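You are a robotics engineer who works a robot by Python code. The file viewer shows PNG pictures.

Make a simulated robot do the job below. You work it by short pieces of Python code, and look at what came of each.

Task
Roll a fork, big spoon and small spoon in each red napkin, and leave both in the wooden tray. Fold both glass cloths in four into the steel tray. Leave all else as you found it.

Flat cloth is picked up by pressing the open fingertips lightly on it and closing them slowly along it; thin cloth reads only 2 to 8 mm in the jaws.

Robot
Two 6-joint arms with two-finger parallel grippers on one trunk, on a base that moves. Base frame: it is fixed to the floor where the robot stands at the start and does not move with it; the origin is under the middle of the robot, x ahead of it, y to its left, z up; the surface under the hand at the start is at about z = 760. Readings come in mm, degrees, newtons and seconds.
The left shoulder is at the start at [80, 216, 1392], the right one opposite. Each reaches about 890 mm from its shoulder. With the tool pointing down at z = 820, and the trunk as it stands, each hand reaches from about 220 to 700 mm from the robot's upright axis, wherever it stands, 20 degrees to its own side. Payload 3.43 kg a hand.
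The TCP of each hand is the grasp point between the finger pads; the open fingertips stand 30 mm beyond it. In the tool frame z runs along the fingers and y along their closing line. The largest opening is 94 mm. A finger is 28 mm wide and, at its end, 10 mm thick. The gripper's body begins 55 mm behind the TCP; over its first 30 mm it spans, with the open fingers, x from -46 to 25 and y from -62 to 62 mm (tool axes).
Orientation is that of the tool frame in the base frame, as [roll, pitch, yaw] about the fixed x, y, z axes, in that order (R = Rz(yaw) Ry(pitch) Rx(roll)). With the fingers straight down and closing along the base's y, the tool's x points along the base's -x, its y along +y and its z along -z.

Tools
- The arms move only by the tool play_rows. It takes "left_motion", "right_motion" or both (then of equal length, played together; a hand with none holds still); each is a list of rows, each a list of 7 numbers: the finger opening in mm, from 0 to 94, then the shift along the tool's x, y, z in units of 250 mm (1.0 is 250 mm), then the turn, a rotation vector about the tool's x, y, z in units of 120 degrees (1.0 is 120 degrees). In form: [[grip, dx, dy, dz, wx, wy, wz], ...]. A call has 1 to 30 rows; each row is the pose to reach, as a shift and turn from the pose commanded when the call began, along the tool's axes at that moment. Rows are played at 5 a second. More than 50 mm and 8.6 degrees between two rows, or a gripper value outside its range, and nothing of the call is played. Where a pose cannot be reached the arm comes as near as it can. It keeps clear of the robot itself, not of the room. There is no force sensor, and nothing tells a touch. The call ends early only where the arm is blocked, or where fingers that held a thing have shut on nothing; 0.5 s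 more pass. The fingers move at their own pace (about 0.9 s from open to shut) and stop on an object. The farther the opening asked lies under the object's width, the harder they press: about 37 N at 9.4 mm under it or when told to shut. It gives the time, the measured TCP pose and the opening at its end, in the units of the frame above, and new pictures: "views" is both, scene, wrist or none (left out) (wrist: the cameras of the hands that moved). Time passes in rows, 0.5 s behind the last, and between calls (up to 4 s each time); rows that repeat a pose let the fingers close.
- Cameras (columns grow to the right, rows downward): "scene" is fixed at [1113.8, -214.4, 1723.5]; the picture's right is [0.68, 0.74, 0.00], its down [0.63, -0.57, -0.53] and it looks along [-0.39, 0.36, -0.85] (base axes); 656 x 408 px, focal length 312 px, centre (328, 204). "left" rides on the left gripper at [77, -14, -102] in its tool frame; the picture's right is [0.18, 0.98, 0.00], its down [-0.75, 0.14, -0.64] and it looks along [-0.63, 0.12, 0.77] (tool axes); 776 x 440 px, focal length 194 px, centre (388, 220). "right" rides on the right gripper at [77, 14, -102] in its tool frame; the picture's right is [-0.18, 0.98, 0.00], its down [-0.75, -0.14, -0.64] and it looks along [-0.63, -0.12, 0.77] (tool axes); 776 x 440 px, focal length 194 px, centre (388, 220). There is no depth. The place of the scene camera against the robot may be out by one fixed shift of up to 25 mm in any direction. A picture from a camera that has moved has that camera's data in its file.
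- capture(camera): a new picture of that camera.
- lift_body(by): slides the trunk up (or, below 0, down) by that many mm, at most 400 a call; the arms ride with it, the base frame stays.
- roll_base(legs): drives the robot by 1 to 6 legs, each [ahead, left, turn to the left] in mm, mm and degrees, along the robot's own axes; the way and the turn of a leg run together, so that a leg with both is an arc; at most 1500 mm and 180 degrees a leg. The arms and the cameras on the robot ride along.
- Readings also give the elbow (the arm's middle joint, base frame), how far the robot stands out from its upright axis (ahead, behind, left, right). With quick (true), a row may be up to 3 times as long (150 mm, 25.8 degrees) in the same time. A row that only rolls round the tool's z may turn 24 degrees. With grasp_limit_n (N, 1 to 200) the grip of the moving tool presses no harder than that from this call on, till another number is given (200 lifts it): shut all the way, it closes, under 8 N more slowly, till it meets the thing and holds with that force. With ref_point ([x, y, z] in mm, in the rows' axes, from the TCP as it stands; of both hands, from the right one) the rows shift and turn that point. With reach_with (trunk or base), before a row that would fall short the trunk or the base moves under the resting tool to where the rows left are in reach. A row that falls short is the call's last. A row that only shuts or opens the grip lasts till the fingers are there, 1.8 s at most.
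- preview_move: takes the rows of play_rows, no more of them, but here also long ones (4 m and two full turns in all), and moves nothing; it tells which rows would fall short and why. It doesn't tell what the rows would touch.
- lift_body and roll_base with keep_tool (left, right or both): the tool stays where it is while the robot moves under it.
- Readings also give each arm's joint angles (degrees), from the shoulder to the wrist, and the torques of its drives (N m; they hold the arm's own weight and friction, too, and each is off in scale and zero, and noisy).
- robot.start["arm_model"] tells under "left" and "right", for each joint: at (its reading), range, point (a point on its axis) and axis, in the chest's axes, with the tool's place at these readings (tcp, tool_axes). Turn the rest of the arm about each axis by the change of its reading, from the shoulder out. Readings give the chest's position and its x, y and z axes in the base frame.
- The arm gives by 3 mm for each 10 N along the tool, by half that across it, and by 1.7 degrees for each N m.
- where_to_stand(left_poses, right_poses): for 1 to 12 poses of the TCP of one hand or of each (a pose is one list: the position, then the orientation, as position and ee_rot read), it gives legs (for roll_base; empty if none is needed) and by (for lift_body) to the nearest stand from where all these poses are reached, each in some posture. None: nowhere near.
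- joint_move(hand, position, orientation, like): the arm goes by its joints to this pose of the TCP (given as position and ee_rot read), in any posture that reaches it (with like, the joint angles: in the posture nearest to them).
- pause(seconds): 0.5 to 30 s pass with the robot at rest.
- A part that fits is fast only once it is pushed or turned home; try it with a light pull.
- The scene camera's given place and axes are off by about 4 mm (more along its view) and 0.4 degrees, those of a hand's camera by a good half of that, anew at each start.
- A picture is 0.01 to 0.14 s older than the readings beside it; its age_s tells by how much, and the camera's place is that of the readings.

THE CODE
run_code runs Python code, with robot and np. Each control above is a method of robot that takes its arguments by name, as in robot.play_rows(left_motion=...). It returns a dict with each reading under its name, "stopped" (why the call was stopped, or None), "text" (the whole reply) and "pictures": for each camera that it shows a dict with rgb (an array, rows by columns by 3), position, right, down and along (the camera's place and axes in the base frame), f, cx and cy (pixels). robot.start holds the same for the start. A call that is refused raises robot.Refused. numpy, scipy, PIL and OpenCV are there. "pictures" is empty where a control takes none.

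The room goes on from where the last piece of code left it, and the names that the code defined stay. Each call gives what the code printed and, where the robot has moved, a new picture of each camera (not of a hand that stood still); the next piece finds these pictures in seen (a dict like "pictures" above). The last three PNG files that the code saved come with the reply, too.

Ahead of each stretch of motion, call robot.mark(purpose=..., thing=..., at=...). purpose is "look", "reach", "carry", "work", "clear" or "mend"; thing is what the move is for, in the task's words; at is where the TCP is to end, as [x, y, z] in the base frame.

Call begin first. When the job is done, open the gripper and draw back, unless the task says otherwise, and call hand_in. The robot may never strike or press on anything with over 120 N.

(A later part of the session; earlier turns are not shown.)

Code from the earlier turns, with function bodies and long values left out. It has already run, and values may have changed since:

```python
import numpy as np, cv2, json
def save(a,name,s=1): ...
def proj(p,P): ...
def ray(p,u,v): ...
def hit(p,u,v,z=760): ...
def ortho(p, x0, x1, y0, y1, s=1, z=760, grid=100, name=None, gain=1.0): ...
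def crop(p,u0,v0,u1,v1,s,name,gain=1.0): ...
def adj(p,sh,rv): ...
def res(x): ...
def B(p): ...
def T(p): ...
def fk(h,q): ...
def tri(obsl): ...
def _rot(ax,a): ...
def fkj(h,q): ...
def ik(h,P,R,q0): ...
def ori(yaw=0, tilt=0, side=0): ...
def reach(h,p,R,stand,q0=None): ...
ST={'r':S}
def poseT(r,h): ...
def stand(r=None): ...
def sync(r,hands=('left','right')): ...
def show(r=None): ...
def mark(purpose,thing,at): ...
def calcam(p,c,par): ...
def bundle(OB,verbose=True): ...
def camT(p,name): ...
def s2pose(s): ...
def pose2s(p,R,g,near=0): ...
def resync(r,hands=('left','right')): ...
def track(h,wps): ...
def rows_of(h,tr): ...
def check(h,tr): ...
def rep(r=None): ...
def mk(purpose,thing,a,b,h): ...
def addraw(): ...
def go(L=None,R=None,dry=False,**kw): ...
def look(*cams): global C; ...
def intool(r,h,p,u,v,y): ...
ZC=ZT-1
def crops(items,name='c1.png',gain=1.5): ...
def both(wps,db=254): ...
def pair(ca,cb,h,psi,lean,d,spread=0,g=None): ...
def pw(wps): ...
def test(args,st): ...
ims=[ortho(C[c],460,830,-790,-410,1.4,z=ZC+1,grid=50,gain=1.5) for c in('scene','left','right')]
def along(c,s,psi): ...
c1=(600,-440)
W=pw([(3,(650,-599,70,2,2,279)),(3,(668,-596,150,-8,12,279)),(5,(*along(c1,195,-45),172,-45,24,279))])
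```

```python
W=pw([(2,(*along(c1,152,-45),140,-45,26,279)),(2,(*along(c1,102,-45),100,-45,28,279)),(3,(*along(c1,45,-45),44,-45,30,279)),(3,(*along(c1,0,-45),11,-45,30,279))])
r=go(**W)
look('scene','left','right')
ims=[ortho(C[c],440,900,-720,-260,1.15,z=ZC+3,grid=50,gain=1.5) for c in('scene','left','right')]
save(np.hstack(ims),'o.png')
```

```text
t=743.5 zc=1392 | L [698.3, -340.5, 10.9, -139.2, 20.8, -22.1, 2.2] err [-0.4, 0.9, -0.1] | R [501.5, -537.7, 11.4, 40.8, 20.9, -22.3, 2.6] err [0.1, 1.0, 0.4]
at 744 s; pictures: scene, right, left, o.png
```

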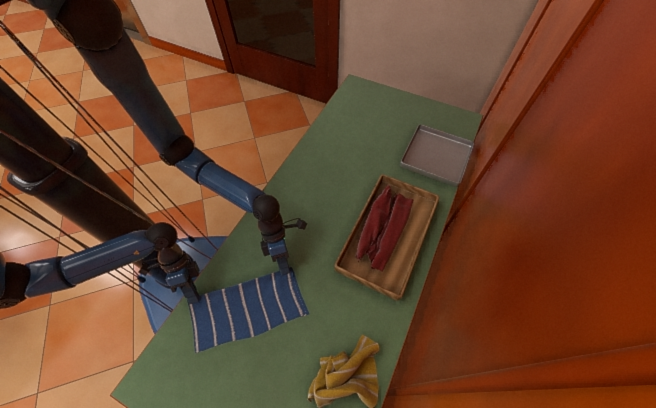

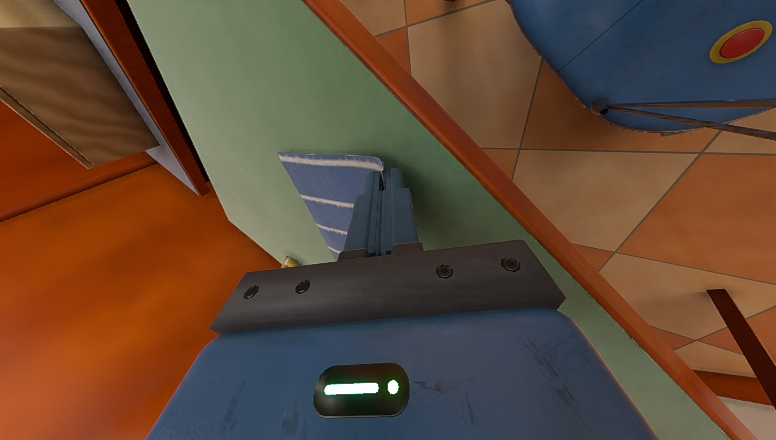

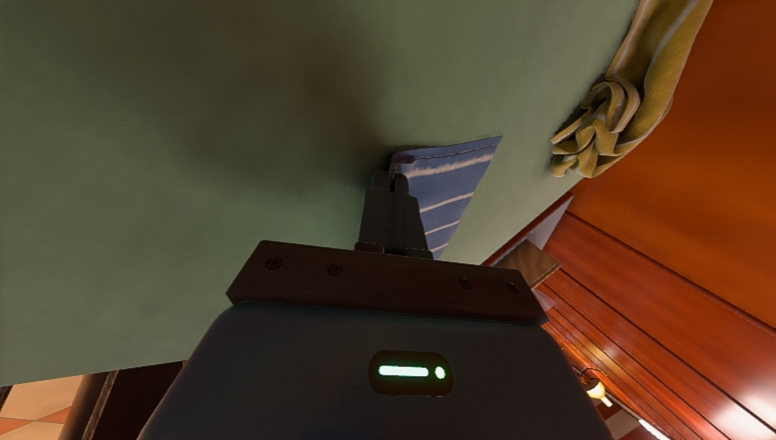

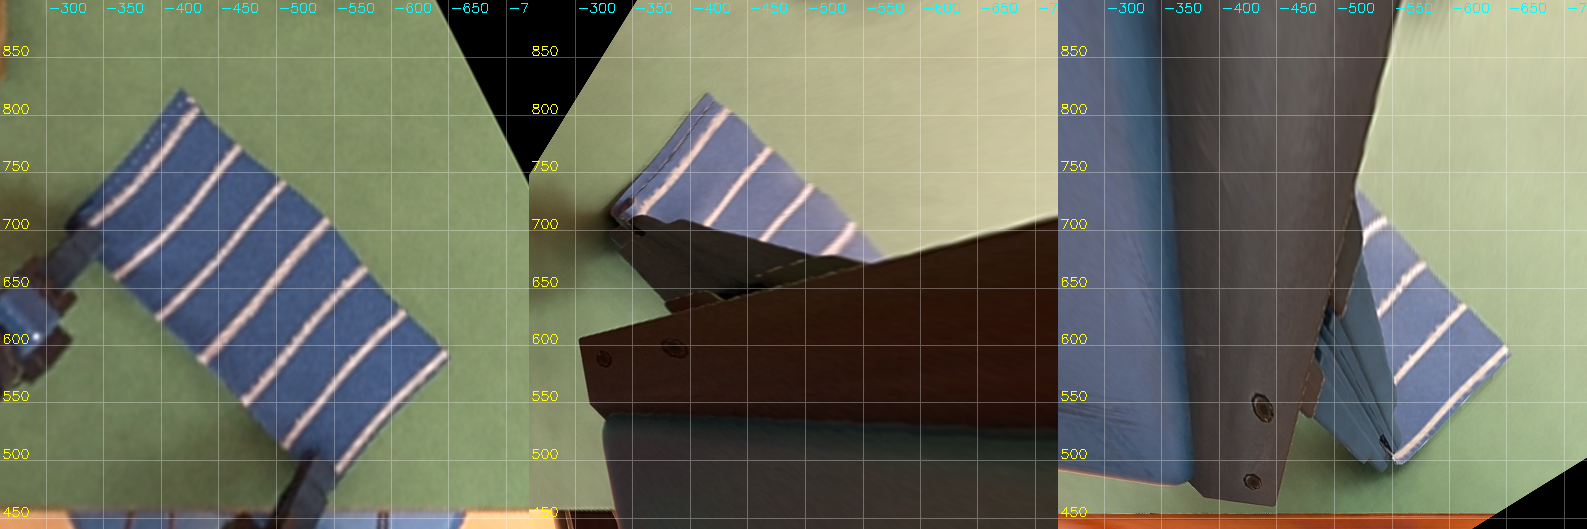

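```python
mk('clear','blue glass cloth, folded once',590,-430,45)
W=pw([(2,(*along(c1,0,-45),12,-45,30,279,0,18)),(3,(*along(c1,-16,-45),46,-45,24,279,0,24))])
r=go(**W)
mk('reach','blue glass cloth, both ends of the second middle line',650,-482,0)
W=pw([(6,(625,-462,70,0,8,215,2,30)),(6,(650,-482,55,45,0,124,4,38))])
tr=go(**W,dry=True)
pv=robot.preview_move(left_motion=rows_of('left',tr['left'])[0],right_motion=rows_of('right',tr['right'])[0]); print(pv['text'][:600])
look('scene')
ortho(C['scene'],440,900,-720,-260,2,z=ZC+3,grid=50,gain=1.5,name='o.png')
```

```text
t=745.8 zc=1392 | L [687.4, -329.4, 46.0, -137.7, 16.9, -17.7, 23.7] err [0.1, 0.6, -0.0] | R [490.4, -526.6, 46.1, 42.5, 16.8, -17.5, 24.4] err [0.3, 0.7, 0.1]
left rows 14 step [16.   8.2] margin ((np.float64(18.6), 10, array([-28.,   1.,   0., 100.,   0., -96., -32.])), 267)
right rows 14 step [26.9  8.3] margin ((np.float64(16.5), 11, array([ -15.,   12.,    0.,   87.,    3.,  -98., -111.])), 266)
every row is in reach
at 746 s; pictures: scene, right, left, o.png
```

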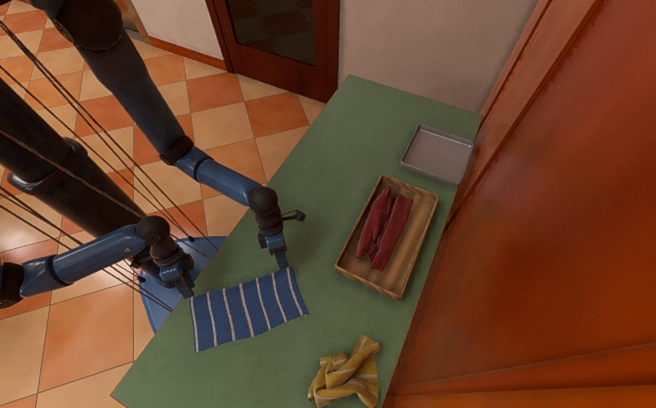

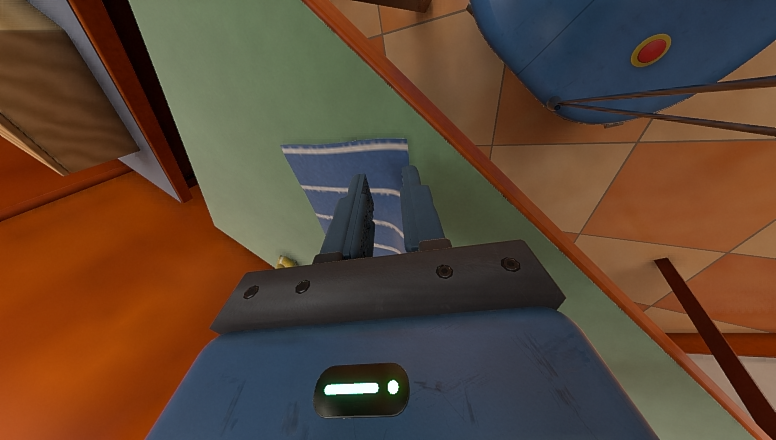

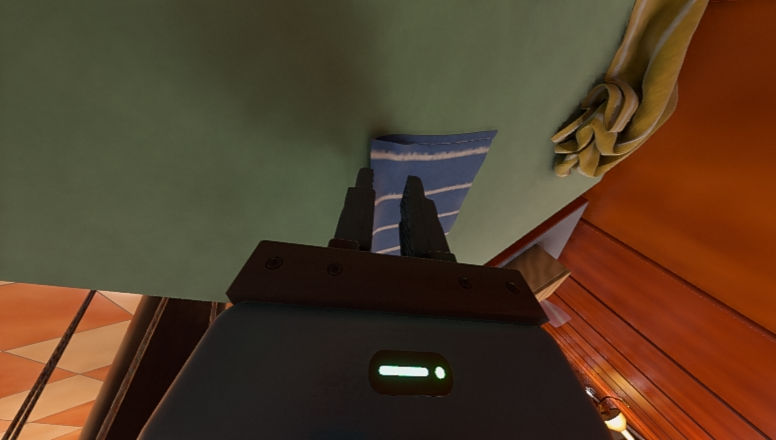

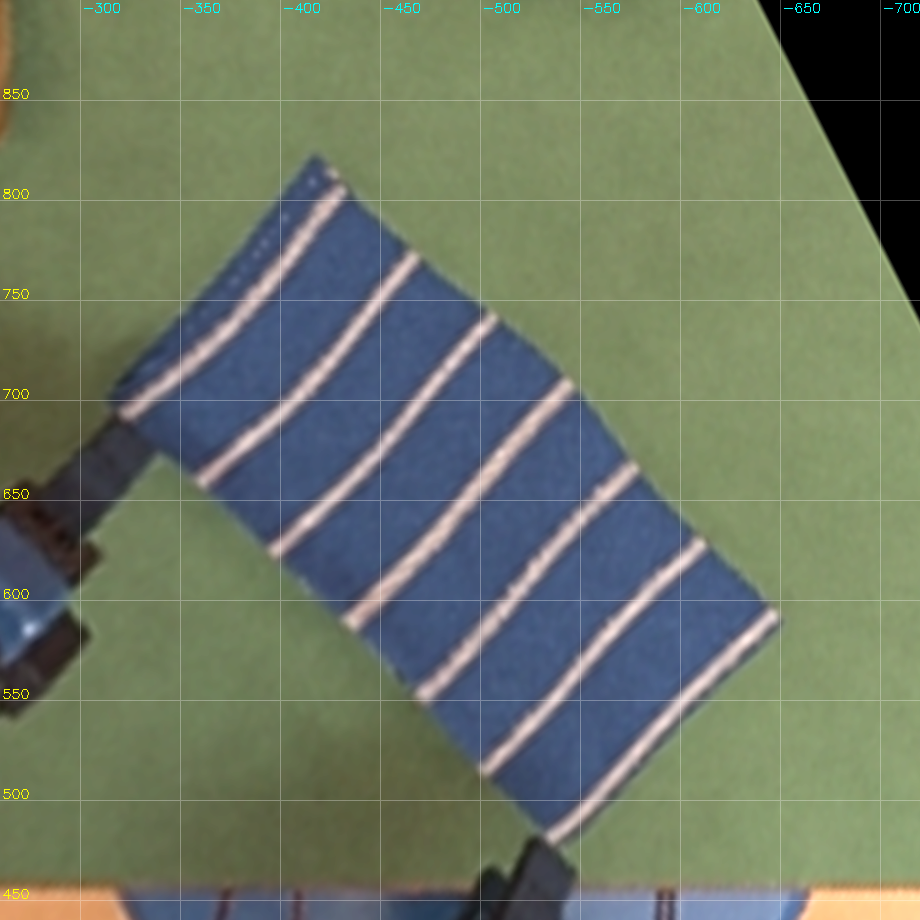

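```python
W=pw([(6,(625,-462,66,0,8,215,2,32)),(6,(649,-488.5,30,48.5,0,120,3,40)),(2,(649,-488.5,6,48.5,0,120,3,40)),(2,(649,-488.5,-2.3,48.5,0,120,3,40)),(1,dict(g=40)),(4,dict(g=0))])
r=go(**W)
look('scene','left','right')
crops([(C['left'],300,100,480,260,4),(C['right'],300,100,480,260,4)],name='c2.png',gain=1.8)
```

```text
t=757.6 zc=1392 | L [605.3, -448.1, 1.0, -41.4, 2.3, -1.9, 4.4] err [1.2, 0.6, 3.3] | R [695.2, -526.7, 0.4, 138.7, -2.0, 2.1, 2.6] err [1.2, 1.6, 2.7]
at 758 s; pictures: scene, right, left, c2.png
```

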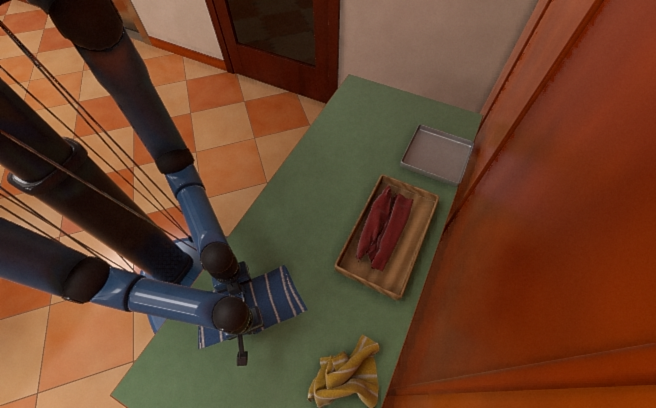

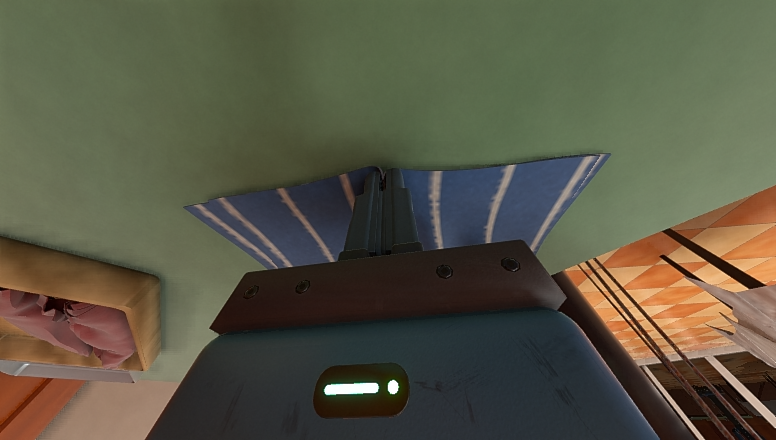

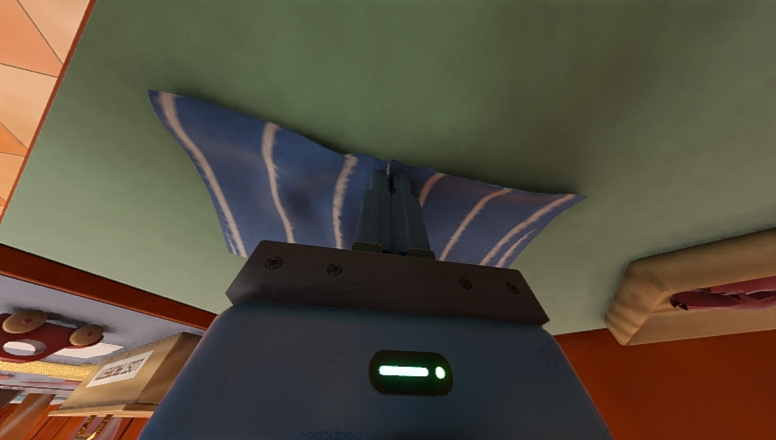

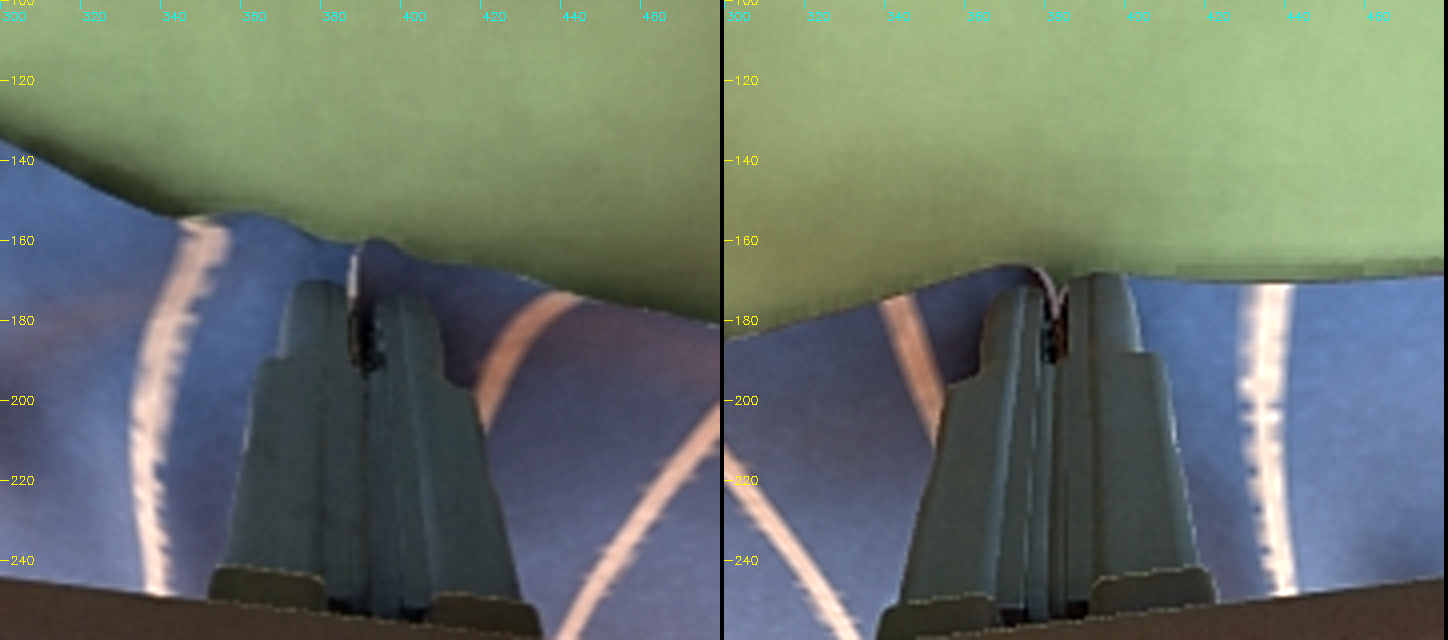

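```python
def rortho(p,c,psi,w,hh,s=2,z=ZC+2,gain=1.5,grid=20):
    # picture turned so that up = heading psi; centred on c
    xs=np.arange(hh,-hh,-1/s); ys=np.arange(w,-w,-1/s); X,Y=np.meshgrid(xs,ys,indexing='ij')
    cs,sn=np.cos(np.radians(psi)),np.sin(np.radians(psi))
    A=c[0]+cs*X-sn*Y; Bb=c[1]+sn*X+cs*Y
    uv,zz=proj(p,np.stack([A,Bb,np.full_like(A,z)],-1)); uv[zz<=1]=-10
    im=cv2.remap(p['rgb'],(uv[...,0]-.5).astype('f4'),(uv[...,1]-.5).astype('f4'),cv2.INTER_CUBIC)
    im=np.clip(im.astype(float)*gain,0,255).astype('u1'); ov=im.copy()
    for x in np.arange(-(hh//grid)*grid,hh,grid):
        rr=int((hh-x)*s); cv2.line(ov,(0,rr),(im.shape[1],rr),(255,255,255),1)
    for y in np.arange(-(w//grid)*grid,w,grid):
        cc=int((w-y)*s); cv2.line(ov,(cc,0),(cc,im.shape[0]),(255,255,255),1)
    im=cv2.addWeighted(im,.8,ov,.2,0)
    for x in np.arange(-(hh//grid)*grid,hh,grid): cv2.putText(im,str(int(x)),(2,int((hh-x)*s)-2),0,.4,(255,255,0),1)
    for y in np.arange(-(w//grid)*grid,w,grid*2): cv2.putText(im,str(int(y)),(int((w-y)*s)+2,12),0,.4,(0,255,255),1)
    return im
save(np.hstack([rortho(C[c],(649,-488.5),48.5,110,185,2.3) for c in('scene','left','right')]),'o.png')
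crops([(C['right'],350,150,420,210,12)],name='c2.png',gain=2.5)
```

```text
at 758 s; pictures: o.png, c2.png
```

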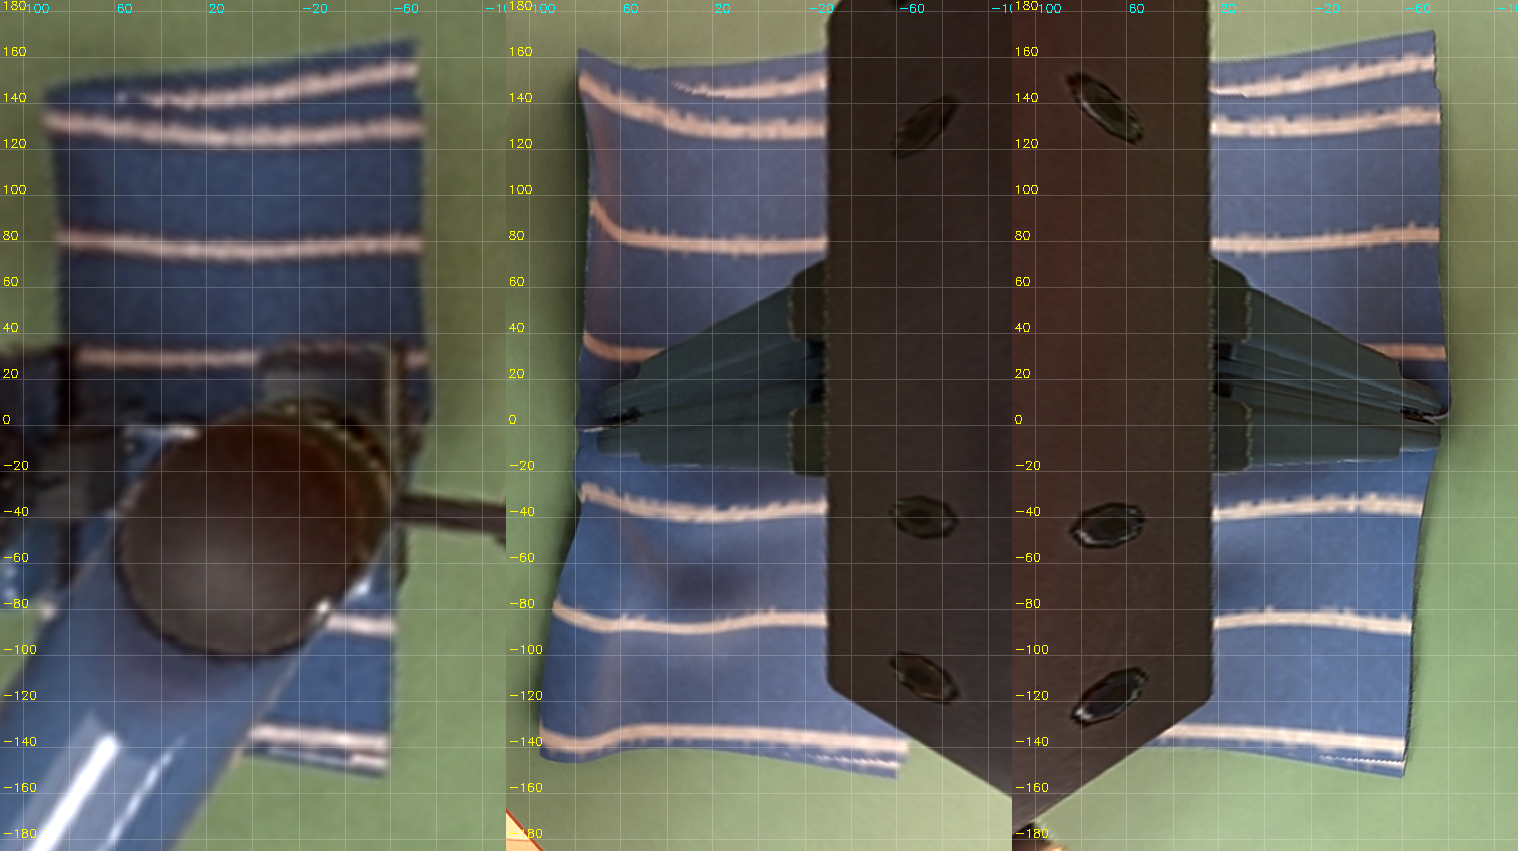

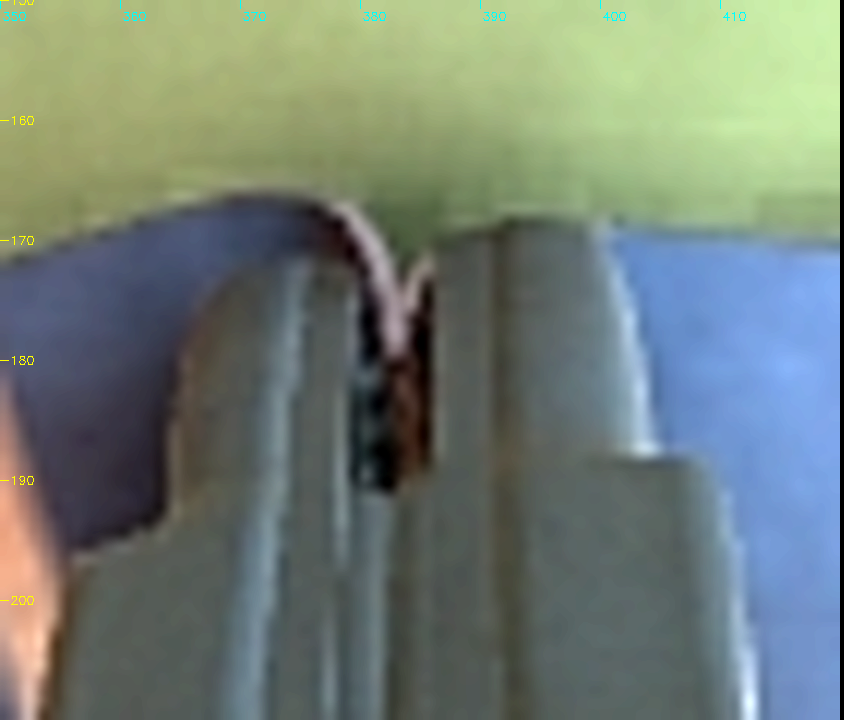

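```python
mk('mend','blue glass cloth: catch both layers at the open edge',694,-528,0)
pR=pair(649,-488.5,30,48.5,0,116,3,46)['right']
r=go(L=[(4,dict(h=-2.3)),(1,dict(h=2)),(4,dict(h=36))],R=[(4,dict(g=40)),(2,dict(h=12)),(3,pR)])
look('scene','left','right')
save(np.hstack([rortho(C[c],(649,-488.5),48.5,110,185,2.3) for c in('scene','left','right')]),'o.png')
crops([(C['right'],280,100,500,250,5)],name='c2.png',gain=2.2)
```

```text
t=761.1 zc=1392 | L [604.5, -447.6, 35.4, -41.4, 2.3, -2.0, 2.2] err [0.4, 1.1, -0.6] | R [692.9, -526.2, 30.1, 138.2, -2.3, 1.8, 46.2] err [0.5, 0.7, 0.1]
at 761 s; pictures: scene, right, left, o.png, c2.png
```

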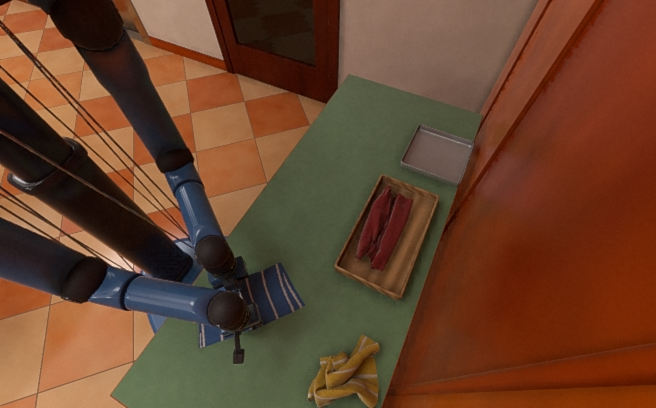

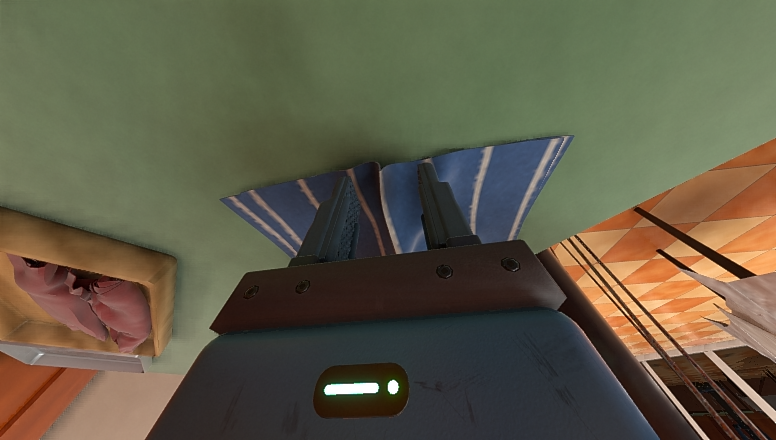

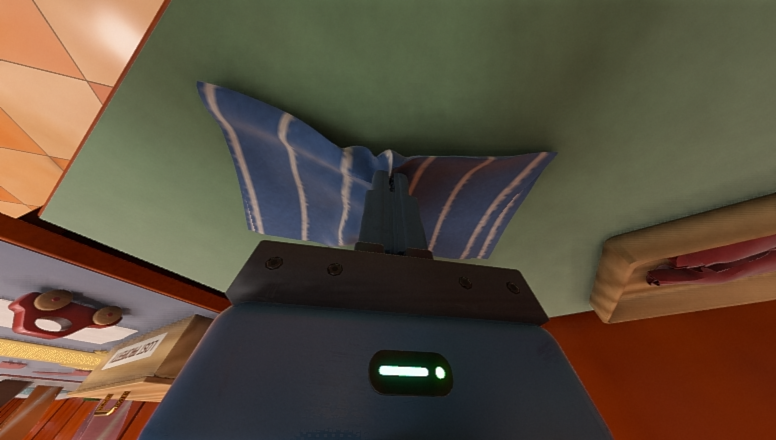

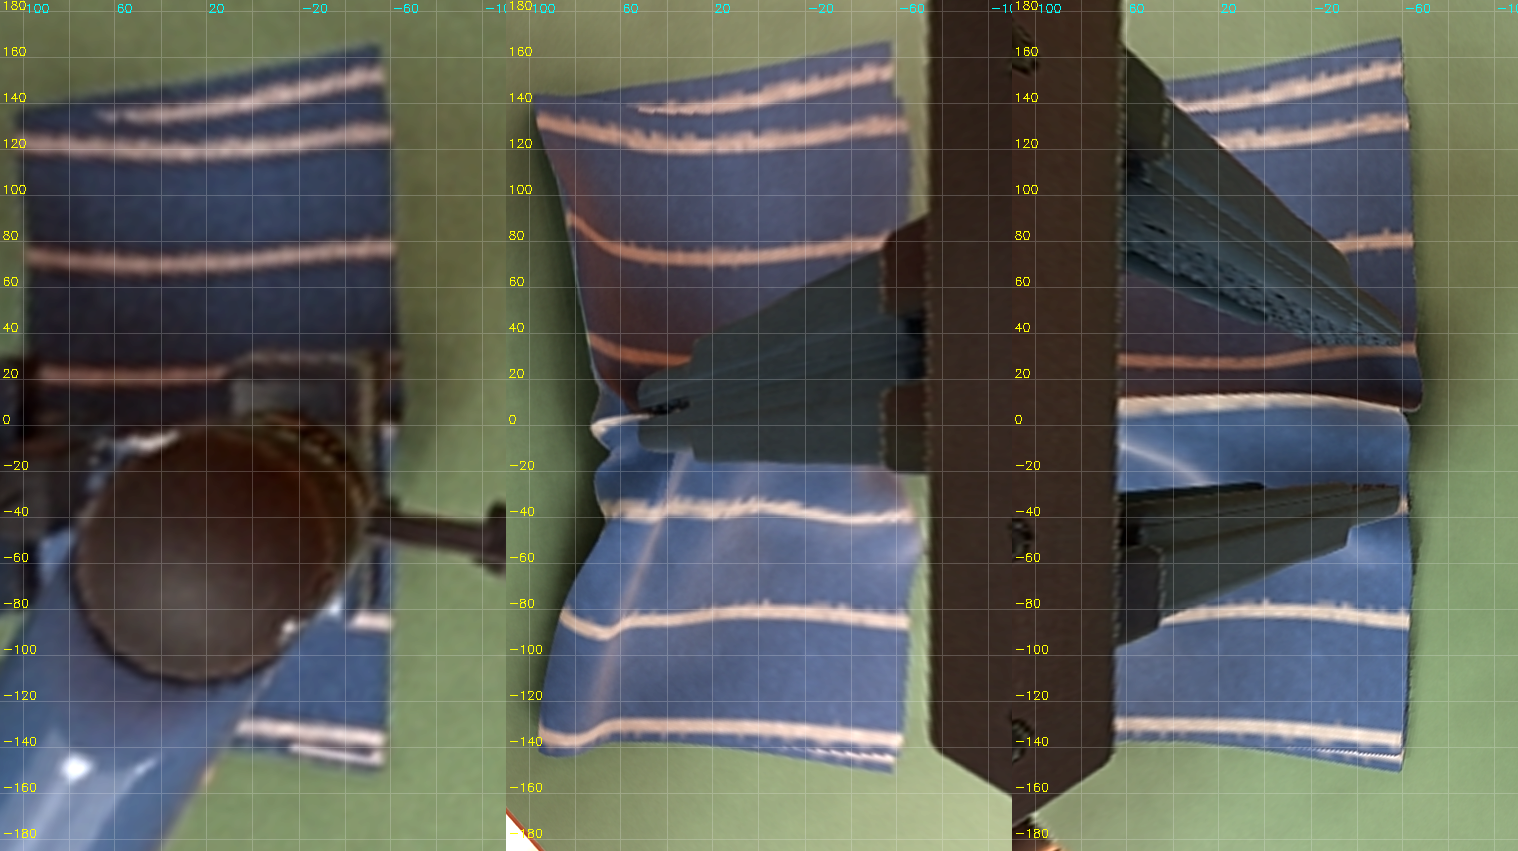

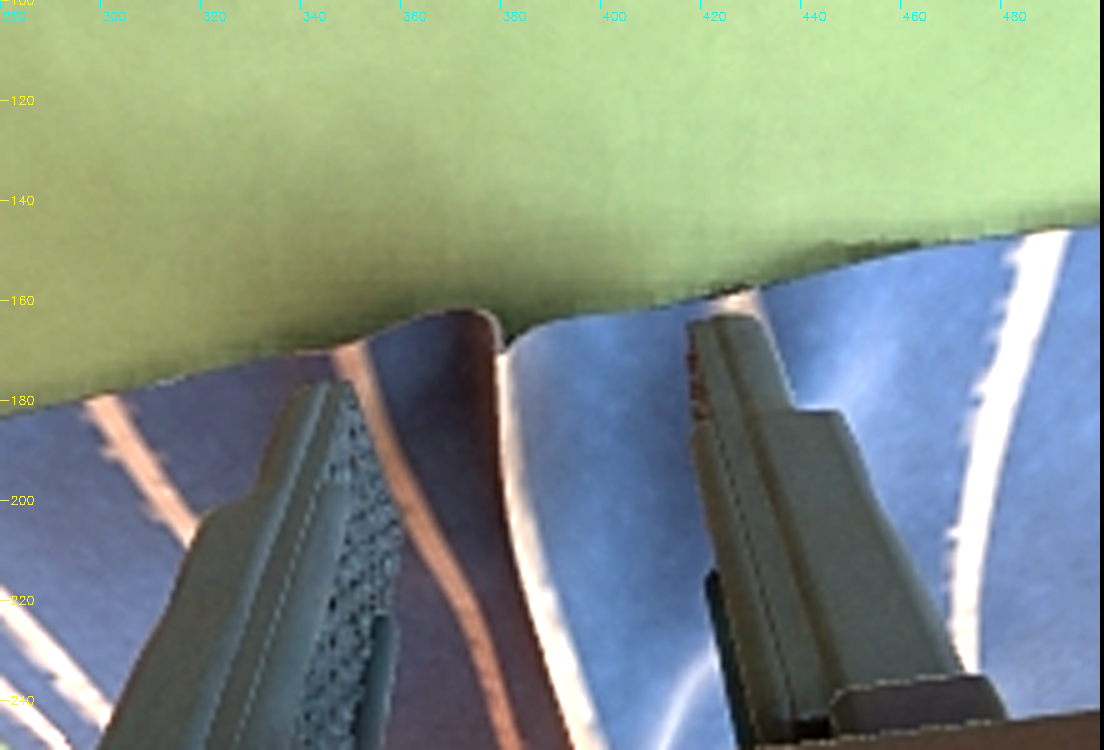

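```python
def loc(c,psi,x,y):
    cs,sn=np.cos(np.radians(psi)),np.sin(np.radians(psi)); return (c[0]+cs*x-sn*y, c[1]+sn*x+cs*y)
c2=(649,-488.5); pa,pb=loc(c2,48.5,7,-47)
W=dict(L=[(3,dict(h=44))],R=[(2,dict(a=pa,b=pb,h=10,g=50)),(2,dict(h=-2.8)),(1,dict(h=-2.8)),(5,dict(g=0))])
tr=go(**W,dry=True)
pv=robot.preview_move(left_motion=rows_of('left',tr['left'])[0],right_motion=rows_of('right',tr['right'])[0]); print(pv['text'][:600])
r=go(**W)
look('scene','left','right')
save(np.hstack([rortho(C[c],(649,-488.5),48.5,110,185,2.3) for c in('scene','left','right')]),'o.png')
crops([(C['right'],300,120,480,240,6)],name='c2.png',gain=2.2)
```

```text
left rows 10 step [3.4 0. ] margin ((np.float64(20.3), 9, array([-33.,   5.,   0.,  93.,   0., -95.,  -8.])), 273)
right rows 10 step [12.4  0. ] margin ((np.float64(23.0), 0, array([ -17.,   15.,    0.,   75.,    3.,  -92., -121.])), 290)
every row is in reach
t=764.6 zc=1392 | L [604.1, -448.0, 43.9, -41.4, 2.3, -2.0, 2.2] err [-0.0, 0.7, -0.1] | R [689.8, -513.5, 0.4, 138.6, -2.0, 1.7, 6.7] err [0.9, 0.9, 3.2]
at 765 s; pictures: scene, right, left, o.png, c2.png
```

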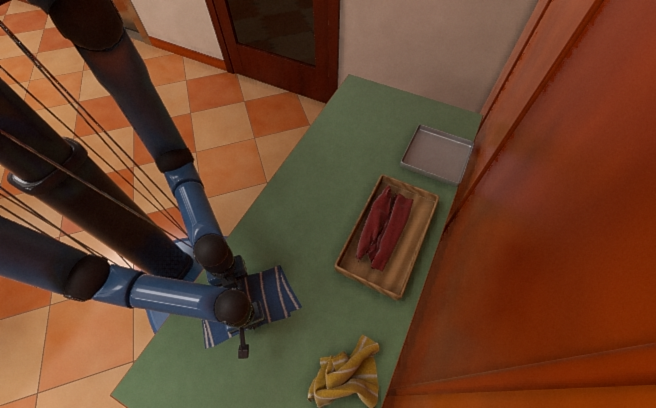

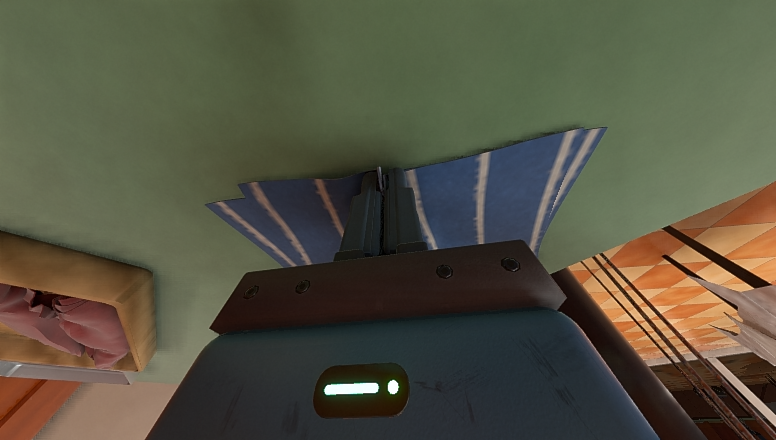

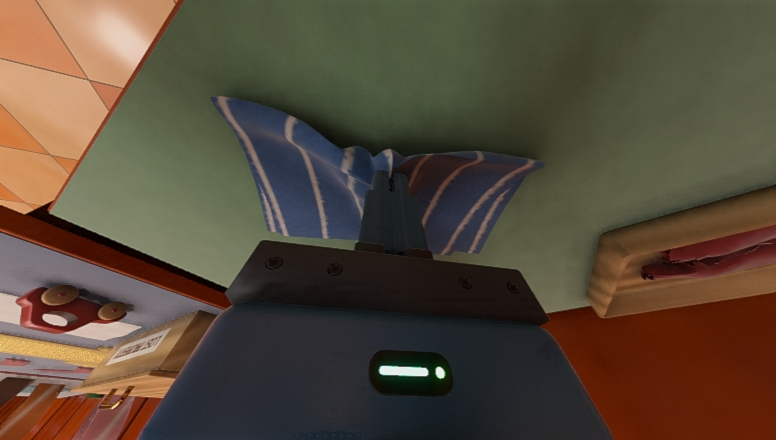

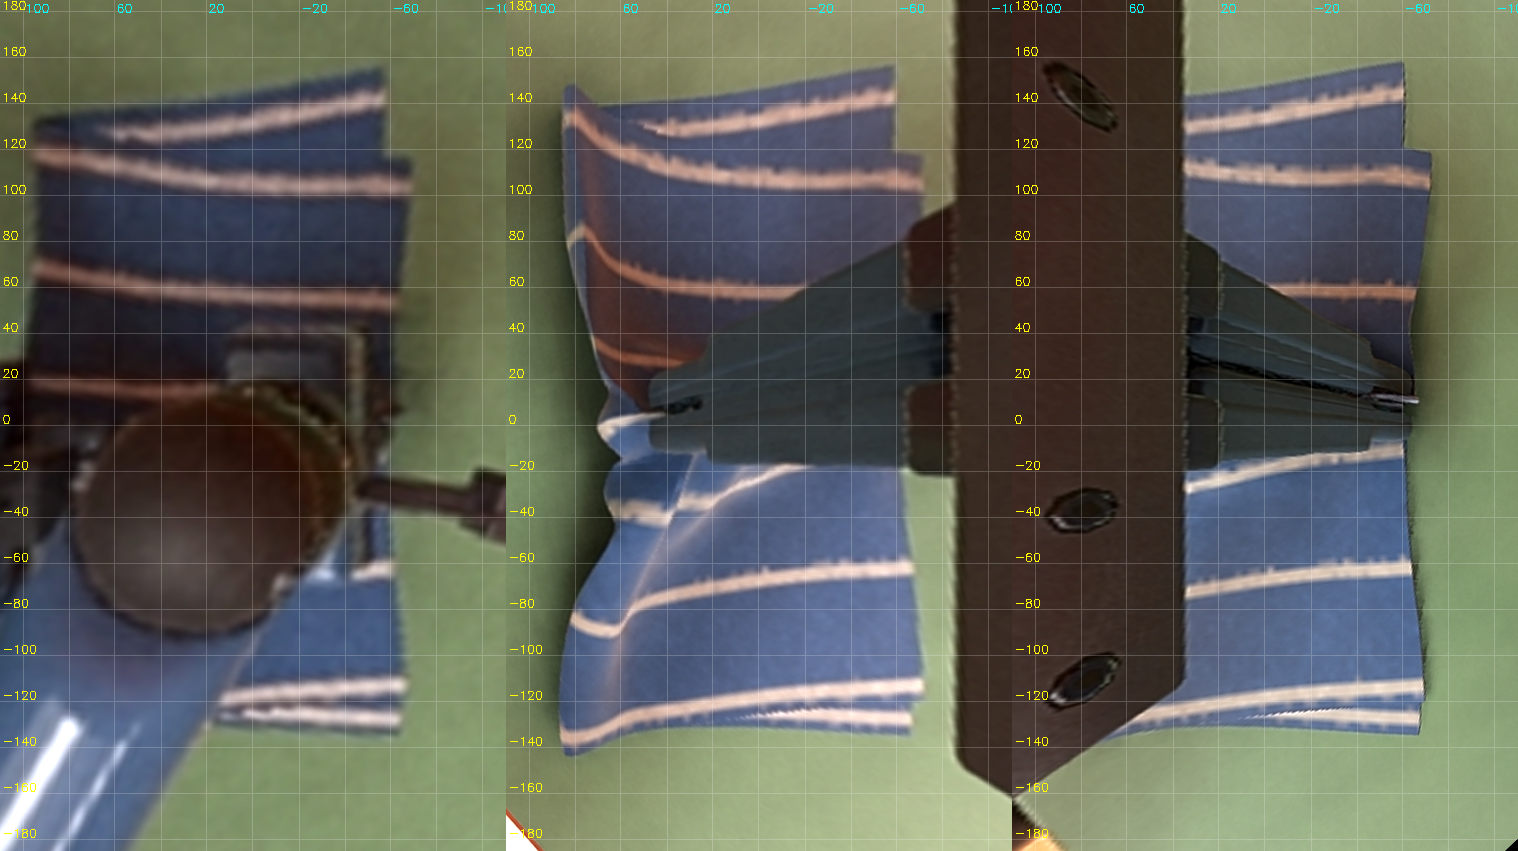

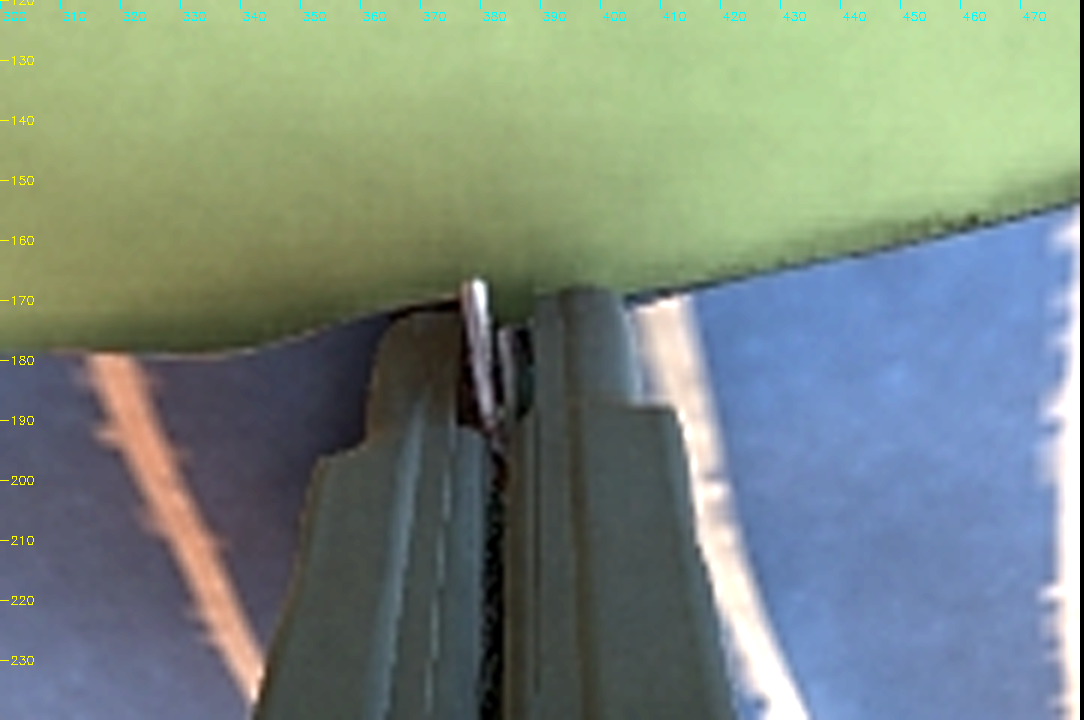

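```python
mk('work','blue glass cloth: second fold',690,-465,195)
def pw2(wps):
    # args plus extra height of the left hand
    L=[];R=[]
    for n,args,dh in wps:
        p=pair(*args); p['left']['h']+=dh; L.append((n,p['left'])); R.append((n,p['right']))
    return dict(L=L,R=R)
cc=((604.1+689.8)/2,(-448-513.5)/2)
W=pw2([(3,(cc[0],cc[1],55,52,2,107,4),24),(3,(cc[0]+8,cc[1]+2,140,42,12,107,5),14),(6,(700,-465,188,0,28,107,5),14)])
tr=go(**W,dry=True)
pv=robot.preview_move(left_motion=rows_of('left',tr['left'])[0],right_motion=rows_of('right',tr['right'])[0]); print(pv['text'][:600])
if 'every row' in pv['text']:
    r=go(**W)
    look('scene','left','right')
    crops([(C['scene'],210,260,320,360,6)],name='c1.png',gain=1.6)
    crops([(C['left'],280,60,460,260,3),(C['right'],320,60,500,260,3)],name='c2.png',gain=1.8)
```

```text
left rows 13 step [30.1  7.8] margin ((np.float64(6.0), 5, array([ -38.,    6.,    0.,  110.,  -12., -109.,  -14.])), 273)
right rows 13 step [33.1  8.3] margin ((np.float64(10.8), 5, array([ -13.,   10.,    0.,  102.,   10., -104., -115.])), 270)
every row is in reach
t=767.7 zc=1392 | L [700.7, -410.6, 202.2, -89.9, 28.3, -4.8, 2.2] err [0.7, 0.9, 0.2] | R [700.3, -517.5, 188.5, 90.1, 28.2, 4.9, 6.3] err [0.3, 1.0, 0.5]
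at 768 s; pictures: scene, right, left, c1.png, c2.png
```

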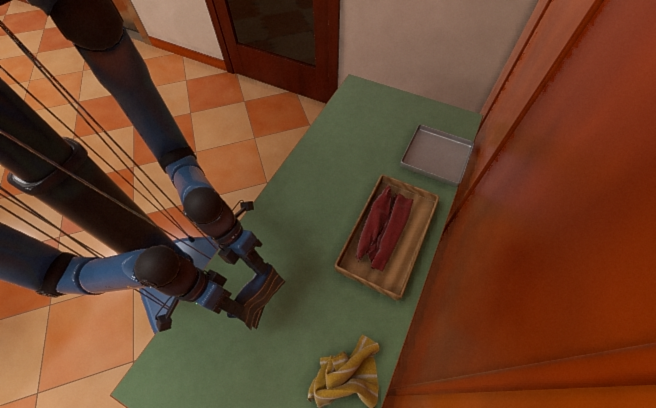

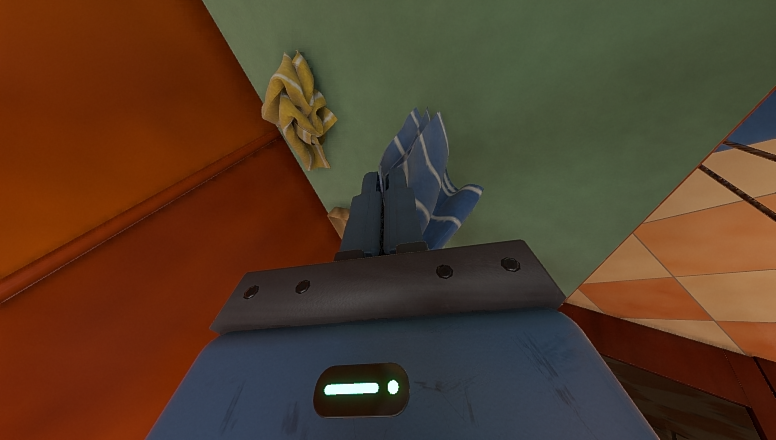

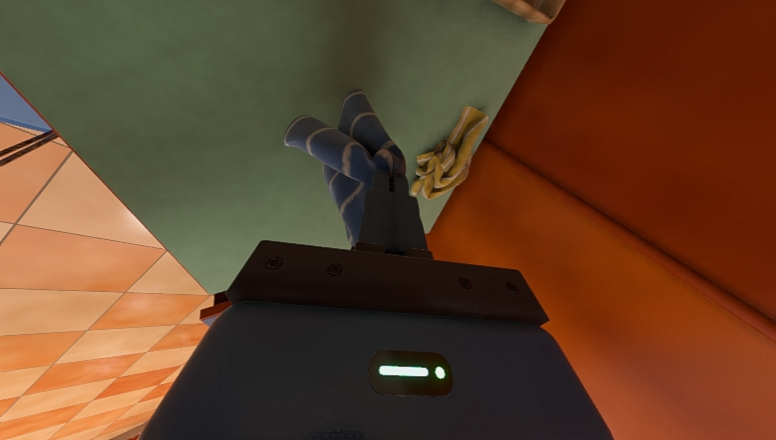

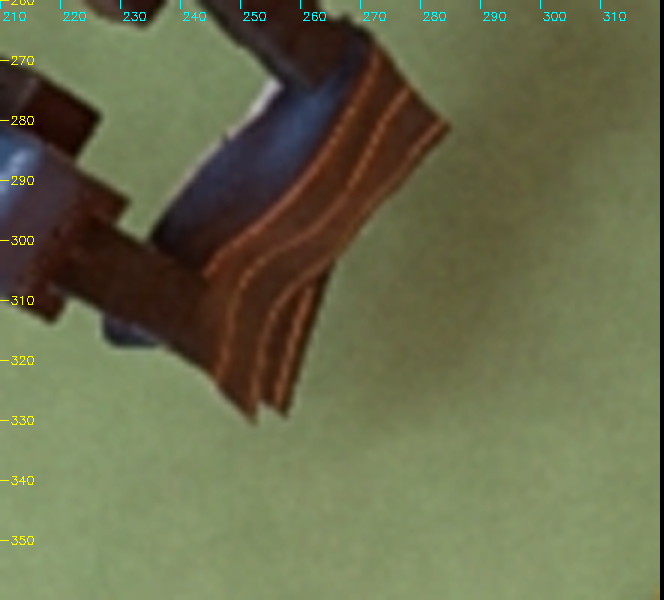

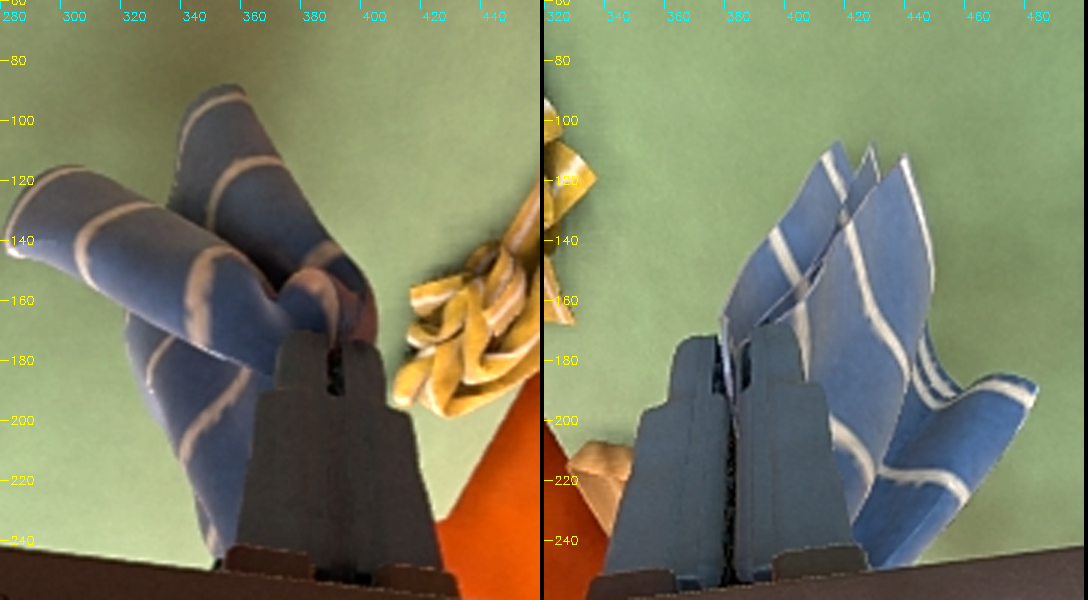

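```python
def T3(o):
    X,e=tri(o); print(np.round(X-[0,0,ZC]),e)
T3([(C['left'],284,138),(C['right'],483,190)])
T3([(C['left'],304,116),(C['right'],470,185)])
T3([(C['left'],358,90),(C['scene'],284.5,281)])
T3([(C['right'],417,108),(C['scene'],252,330)])
T3([(C['right'],429,108),(C['scene'],257.5,329)])
for nm,u,v in(('T-',440,112),):
    for h in (40,60,80): print(nm,h,np.round(hit(C['right'],u,v,ZC+h)))
for h in (40,60,80): print('near tube',h,np.round(hit(C['left'],293,126,ZC+h)),np.round(hit(C['right'],478,190,ZC+h)))
print(ST['r']['text'][:900])
```

```text
[ 643. -436.   73.] [array([0.7, 0. ]), array([0.6, 0. ])]
[ 666. -421.   46.] [array([-2.6, -0.2]), array([-2.2,  0.1])]
[ 724. -381.   70.] [array([ 0.6, -0.9]), array([-0.3,  0.2])]
[ 718. -536.   76.] [array([0.6, 1.7]), array([-0.1,  0.7])]
[ 719. -524.   38.] [array([0.2, 0.6]), array([-0. ,  0.3])]
T- 40 [ 705. -520.  801.]
T- 60 [ 699. -527.  821.]
T- 80 [ 693. -533.  841.]
near tube 40 [ 657. -436.  801.] [ 652. -410.  801.]
near tube 60 [ 654. -428.  821.] [ 650. -425.  821.]
near tube 80 [ 652. -420.  841.] [ 648. -440.  841.]
time_s: 767.7
left_position: [786.4, -139.8, 990.5]
left_ee_rot: [151.7, 4.9, 110.8]
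left_grip_width: 2.2
left_joint angles: [-27.6, 5.2, 0.0, 116.6, -8.8, -94.3, -64.0]
left_joint torques: [2.09, 10.91, 0.83, 8.89, -0.12, 0.71, 0.18]
left_elbow: [403.0, -125.0, 1035.0]
right_position: [825.4, -244.1, 976.8]
right_ee_rot: [-151.8, 4.8, -69.2]
right_grip_width: 6.3
right_joint angles: [-21.2, 1.6, 0.0, 118.2, -5.8, -91.8, -69.4]
right_joint torques: [0.71, 10.75, -1.37, 6.81, 0.04, 0.36, -0.04]
right_elbow: [521.0, -489.0, 1031.0]
left joints allow a turn about the tool's z of: [100.0, -140.0]
right joints allow a turn about the tool's z of: [240.0, -100.0]
trunk travel left (down, up): [-724.0, 116.0]
robot x, y, heading: [335.4, -348.4, 20.7]
stands out: [520.0, 380.0, 380.0, 360.0]
chest position: [335.3, -347.0, 1392.5]
chest axes: [[0.9353, 0.3539, -0.0001], [-0.3539, 0.9353, -0.0001
at 768 s; pictures: none, as the robot has not moved
```

```python
for st in [(275,270,0,1392),(275,270,0,1300),(275,270,0,1220),(275,270,8,1260)]:
    print(st)
    test((800,345,150,0,28,107,5),st)
    test((940,345,80,0,22,107,5),st)
    test((1035,345,14,0,18,107,5),st)
    test((1060,345,16,0,22,107,5),st)
ortho(C['scene'],820,1120,180,520,3,z=ZC+28,grid=20,gain=1.4,name='o.png')
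```

```text
(275, 270, 0, 1392)
(800, 345, 150, 0, 28, 107, 5) [('l', 0.1, 31, [-12, 0, 0, 113, -1, -84, -77]), ('r', 0.0, 30, [-33, 9, 0, 102, -11, -85, -57])]
(940, 345, 80, 0, 22, 107, 5) [('l', 0.1, 44, [-8, 24, 0, 69, 2, -71, -81]), ('r', 0.0, 49, [-24, 33, 0, 55, -5, -66, -64])]
(1035, 345, 14, 0, 18, 107, 5) [('l', 41.6, 4, [-6, 54, 0, 6, 4, -40, -85]), ('r', 66.8, 0, [-20, 57, 0, 2, -2, -37, -68])]
(1060, 345, 16, 0, 22, 107, 5) [('l', 51.8, 4, [-6, 54, 0, 6, 3, -36, -84]), ('r', 76.9, 0, [-19, 57, 0, 2, -3, -34, -68])]
(275, 270, 0, 1300)
(800, 345, 150, 0, 28, 107, 5) [('l', 0.0, 14, [-12, 6, 0, 124, -1, -101, -78]), ('r', 0.0, 15, [-33, 14, 0, 113, -11, -100, -60])]
(940, 345, 80, 0, 22, 107, 5) [('l', 0.1, 28, [-8, 26, 0, 84, 2, -87, -81]), ('r', 0.0, 32, [-24, 33, 0, 72, -4, -83, -66])]
(1035, 345, 14, 0, 18, 107, 5) [('l', 0.2, 20, [-6, 53, 0, 22, 3, -57, -84]), ('r', 26.1, 0, [-20, 64, 0, 2, -2, -46, -68])]
(1060, 345, 16, 0, 22, 107, 5) [('l', 9.8, 7, [-6, 60, 0, 9, 3, -46, -84]), ('r', 35.7, 1, [-19, 63, 0, 3, -4, -42, -68])]
(275, 270, 0, 1220)
(800, 345, 150, 0, 28, 107, 5) [('l', 0.0, -2, [-12, 15, 0, 130, -1, -117, -78]), ('r', 0.1, 1, [-33, 22, 0, 119, -12, -114, -63])]
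(940, 345, 80, 0, 22, 107, 5) [('l', 0.0, 16, [-8, 30, 0, 92, 2, -99, -81]), ('r', 0.0, 20, [-24, 36, 0, 81, -4, -95, -67])]
(1035, 345, 14, 0, 18, 107, 5) [('l', 0.0, 37, [-6, 47, 0, 49, 3, -78, -83]), ('r', 0.1, 19, [-20, 61, 0, 21, -2, -63, -69])]
(1060, 345, 16, 0, 22, 107, 5) [('l', 0.2, 41, [-6, 50, 0, 43, 2, -70, -83]), ('r', 8.4, 2, [-19, 69, 0, 4, -4, -50, -68])]
(275, 270, 8, 1260)
(800, 345, 150, 0, 28, 107, 5) [('l', 0.1, 8, [-20, 14, 0, 121, -1, -107, -77]), ('r', 0.0, 6, [-26, 14, 0, 122, -12, -109, -61])]
(940, 345, 80, 0, 22, 107, 5) [('l', 0.0, 25, [-16, 32, 0, 80, 1, -90, -80]), ('r', 0.1, 22, [-16, 29, 0, 86, -4, -93, -66])]
(1035, 345, 14, 0, 18, 107, 5) [('l', 9.8, 1, [-15, 66, 0, 3, 3, -50, -84]), ('r', 0.0, 36, [-11, 49, 0, 38, -2, -69, -69])]
(1060, 345, 16, 0, 22, 107, 5) [('l', 19.4, 2, [-15, 66, 0, 4, 3, -46, -84]), ('r', 0.0, 27, [-11, 53, 0, 29, -3, -60, -69])]
at 768 s; pictures: o.png
```

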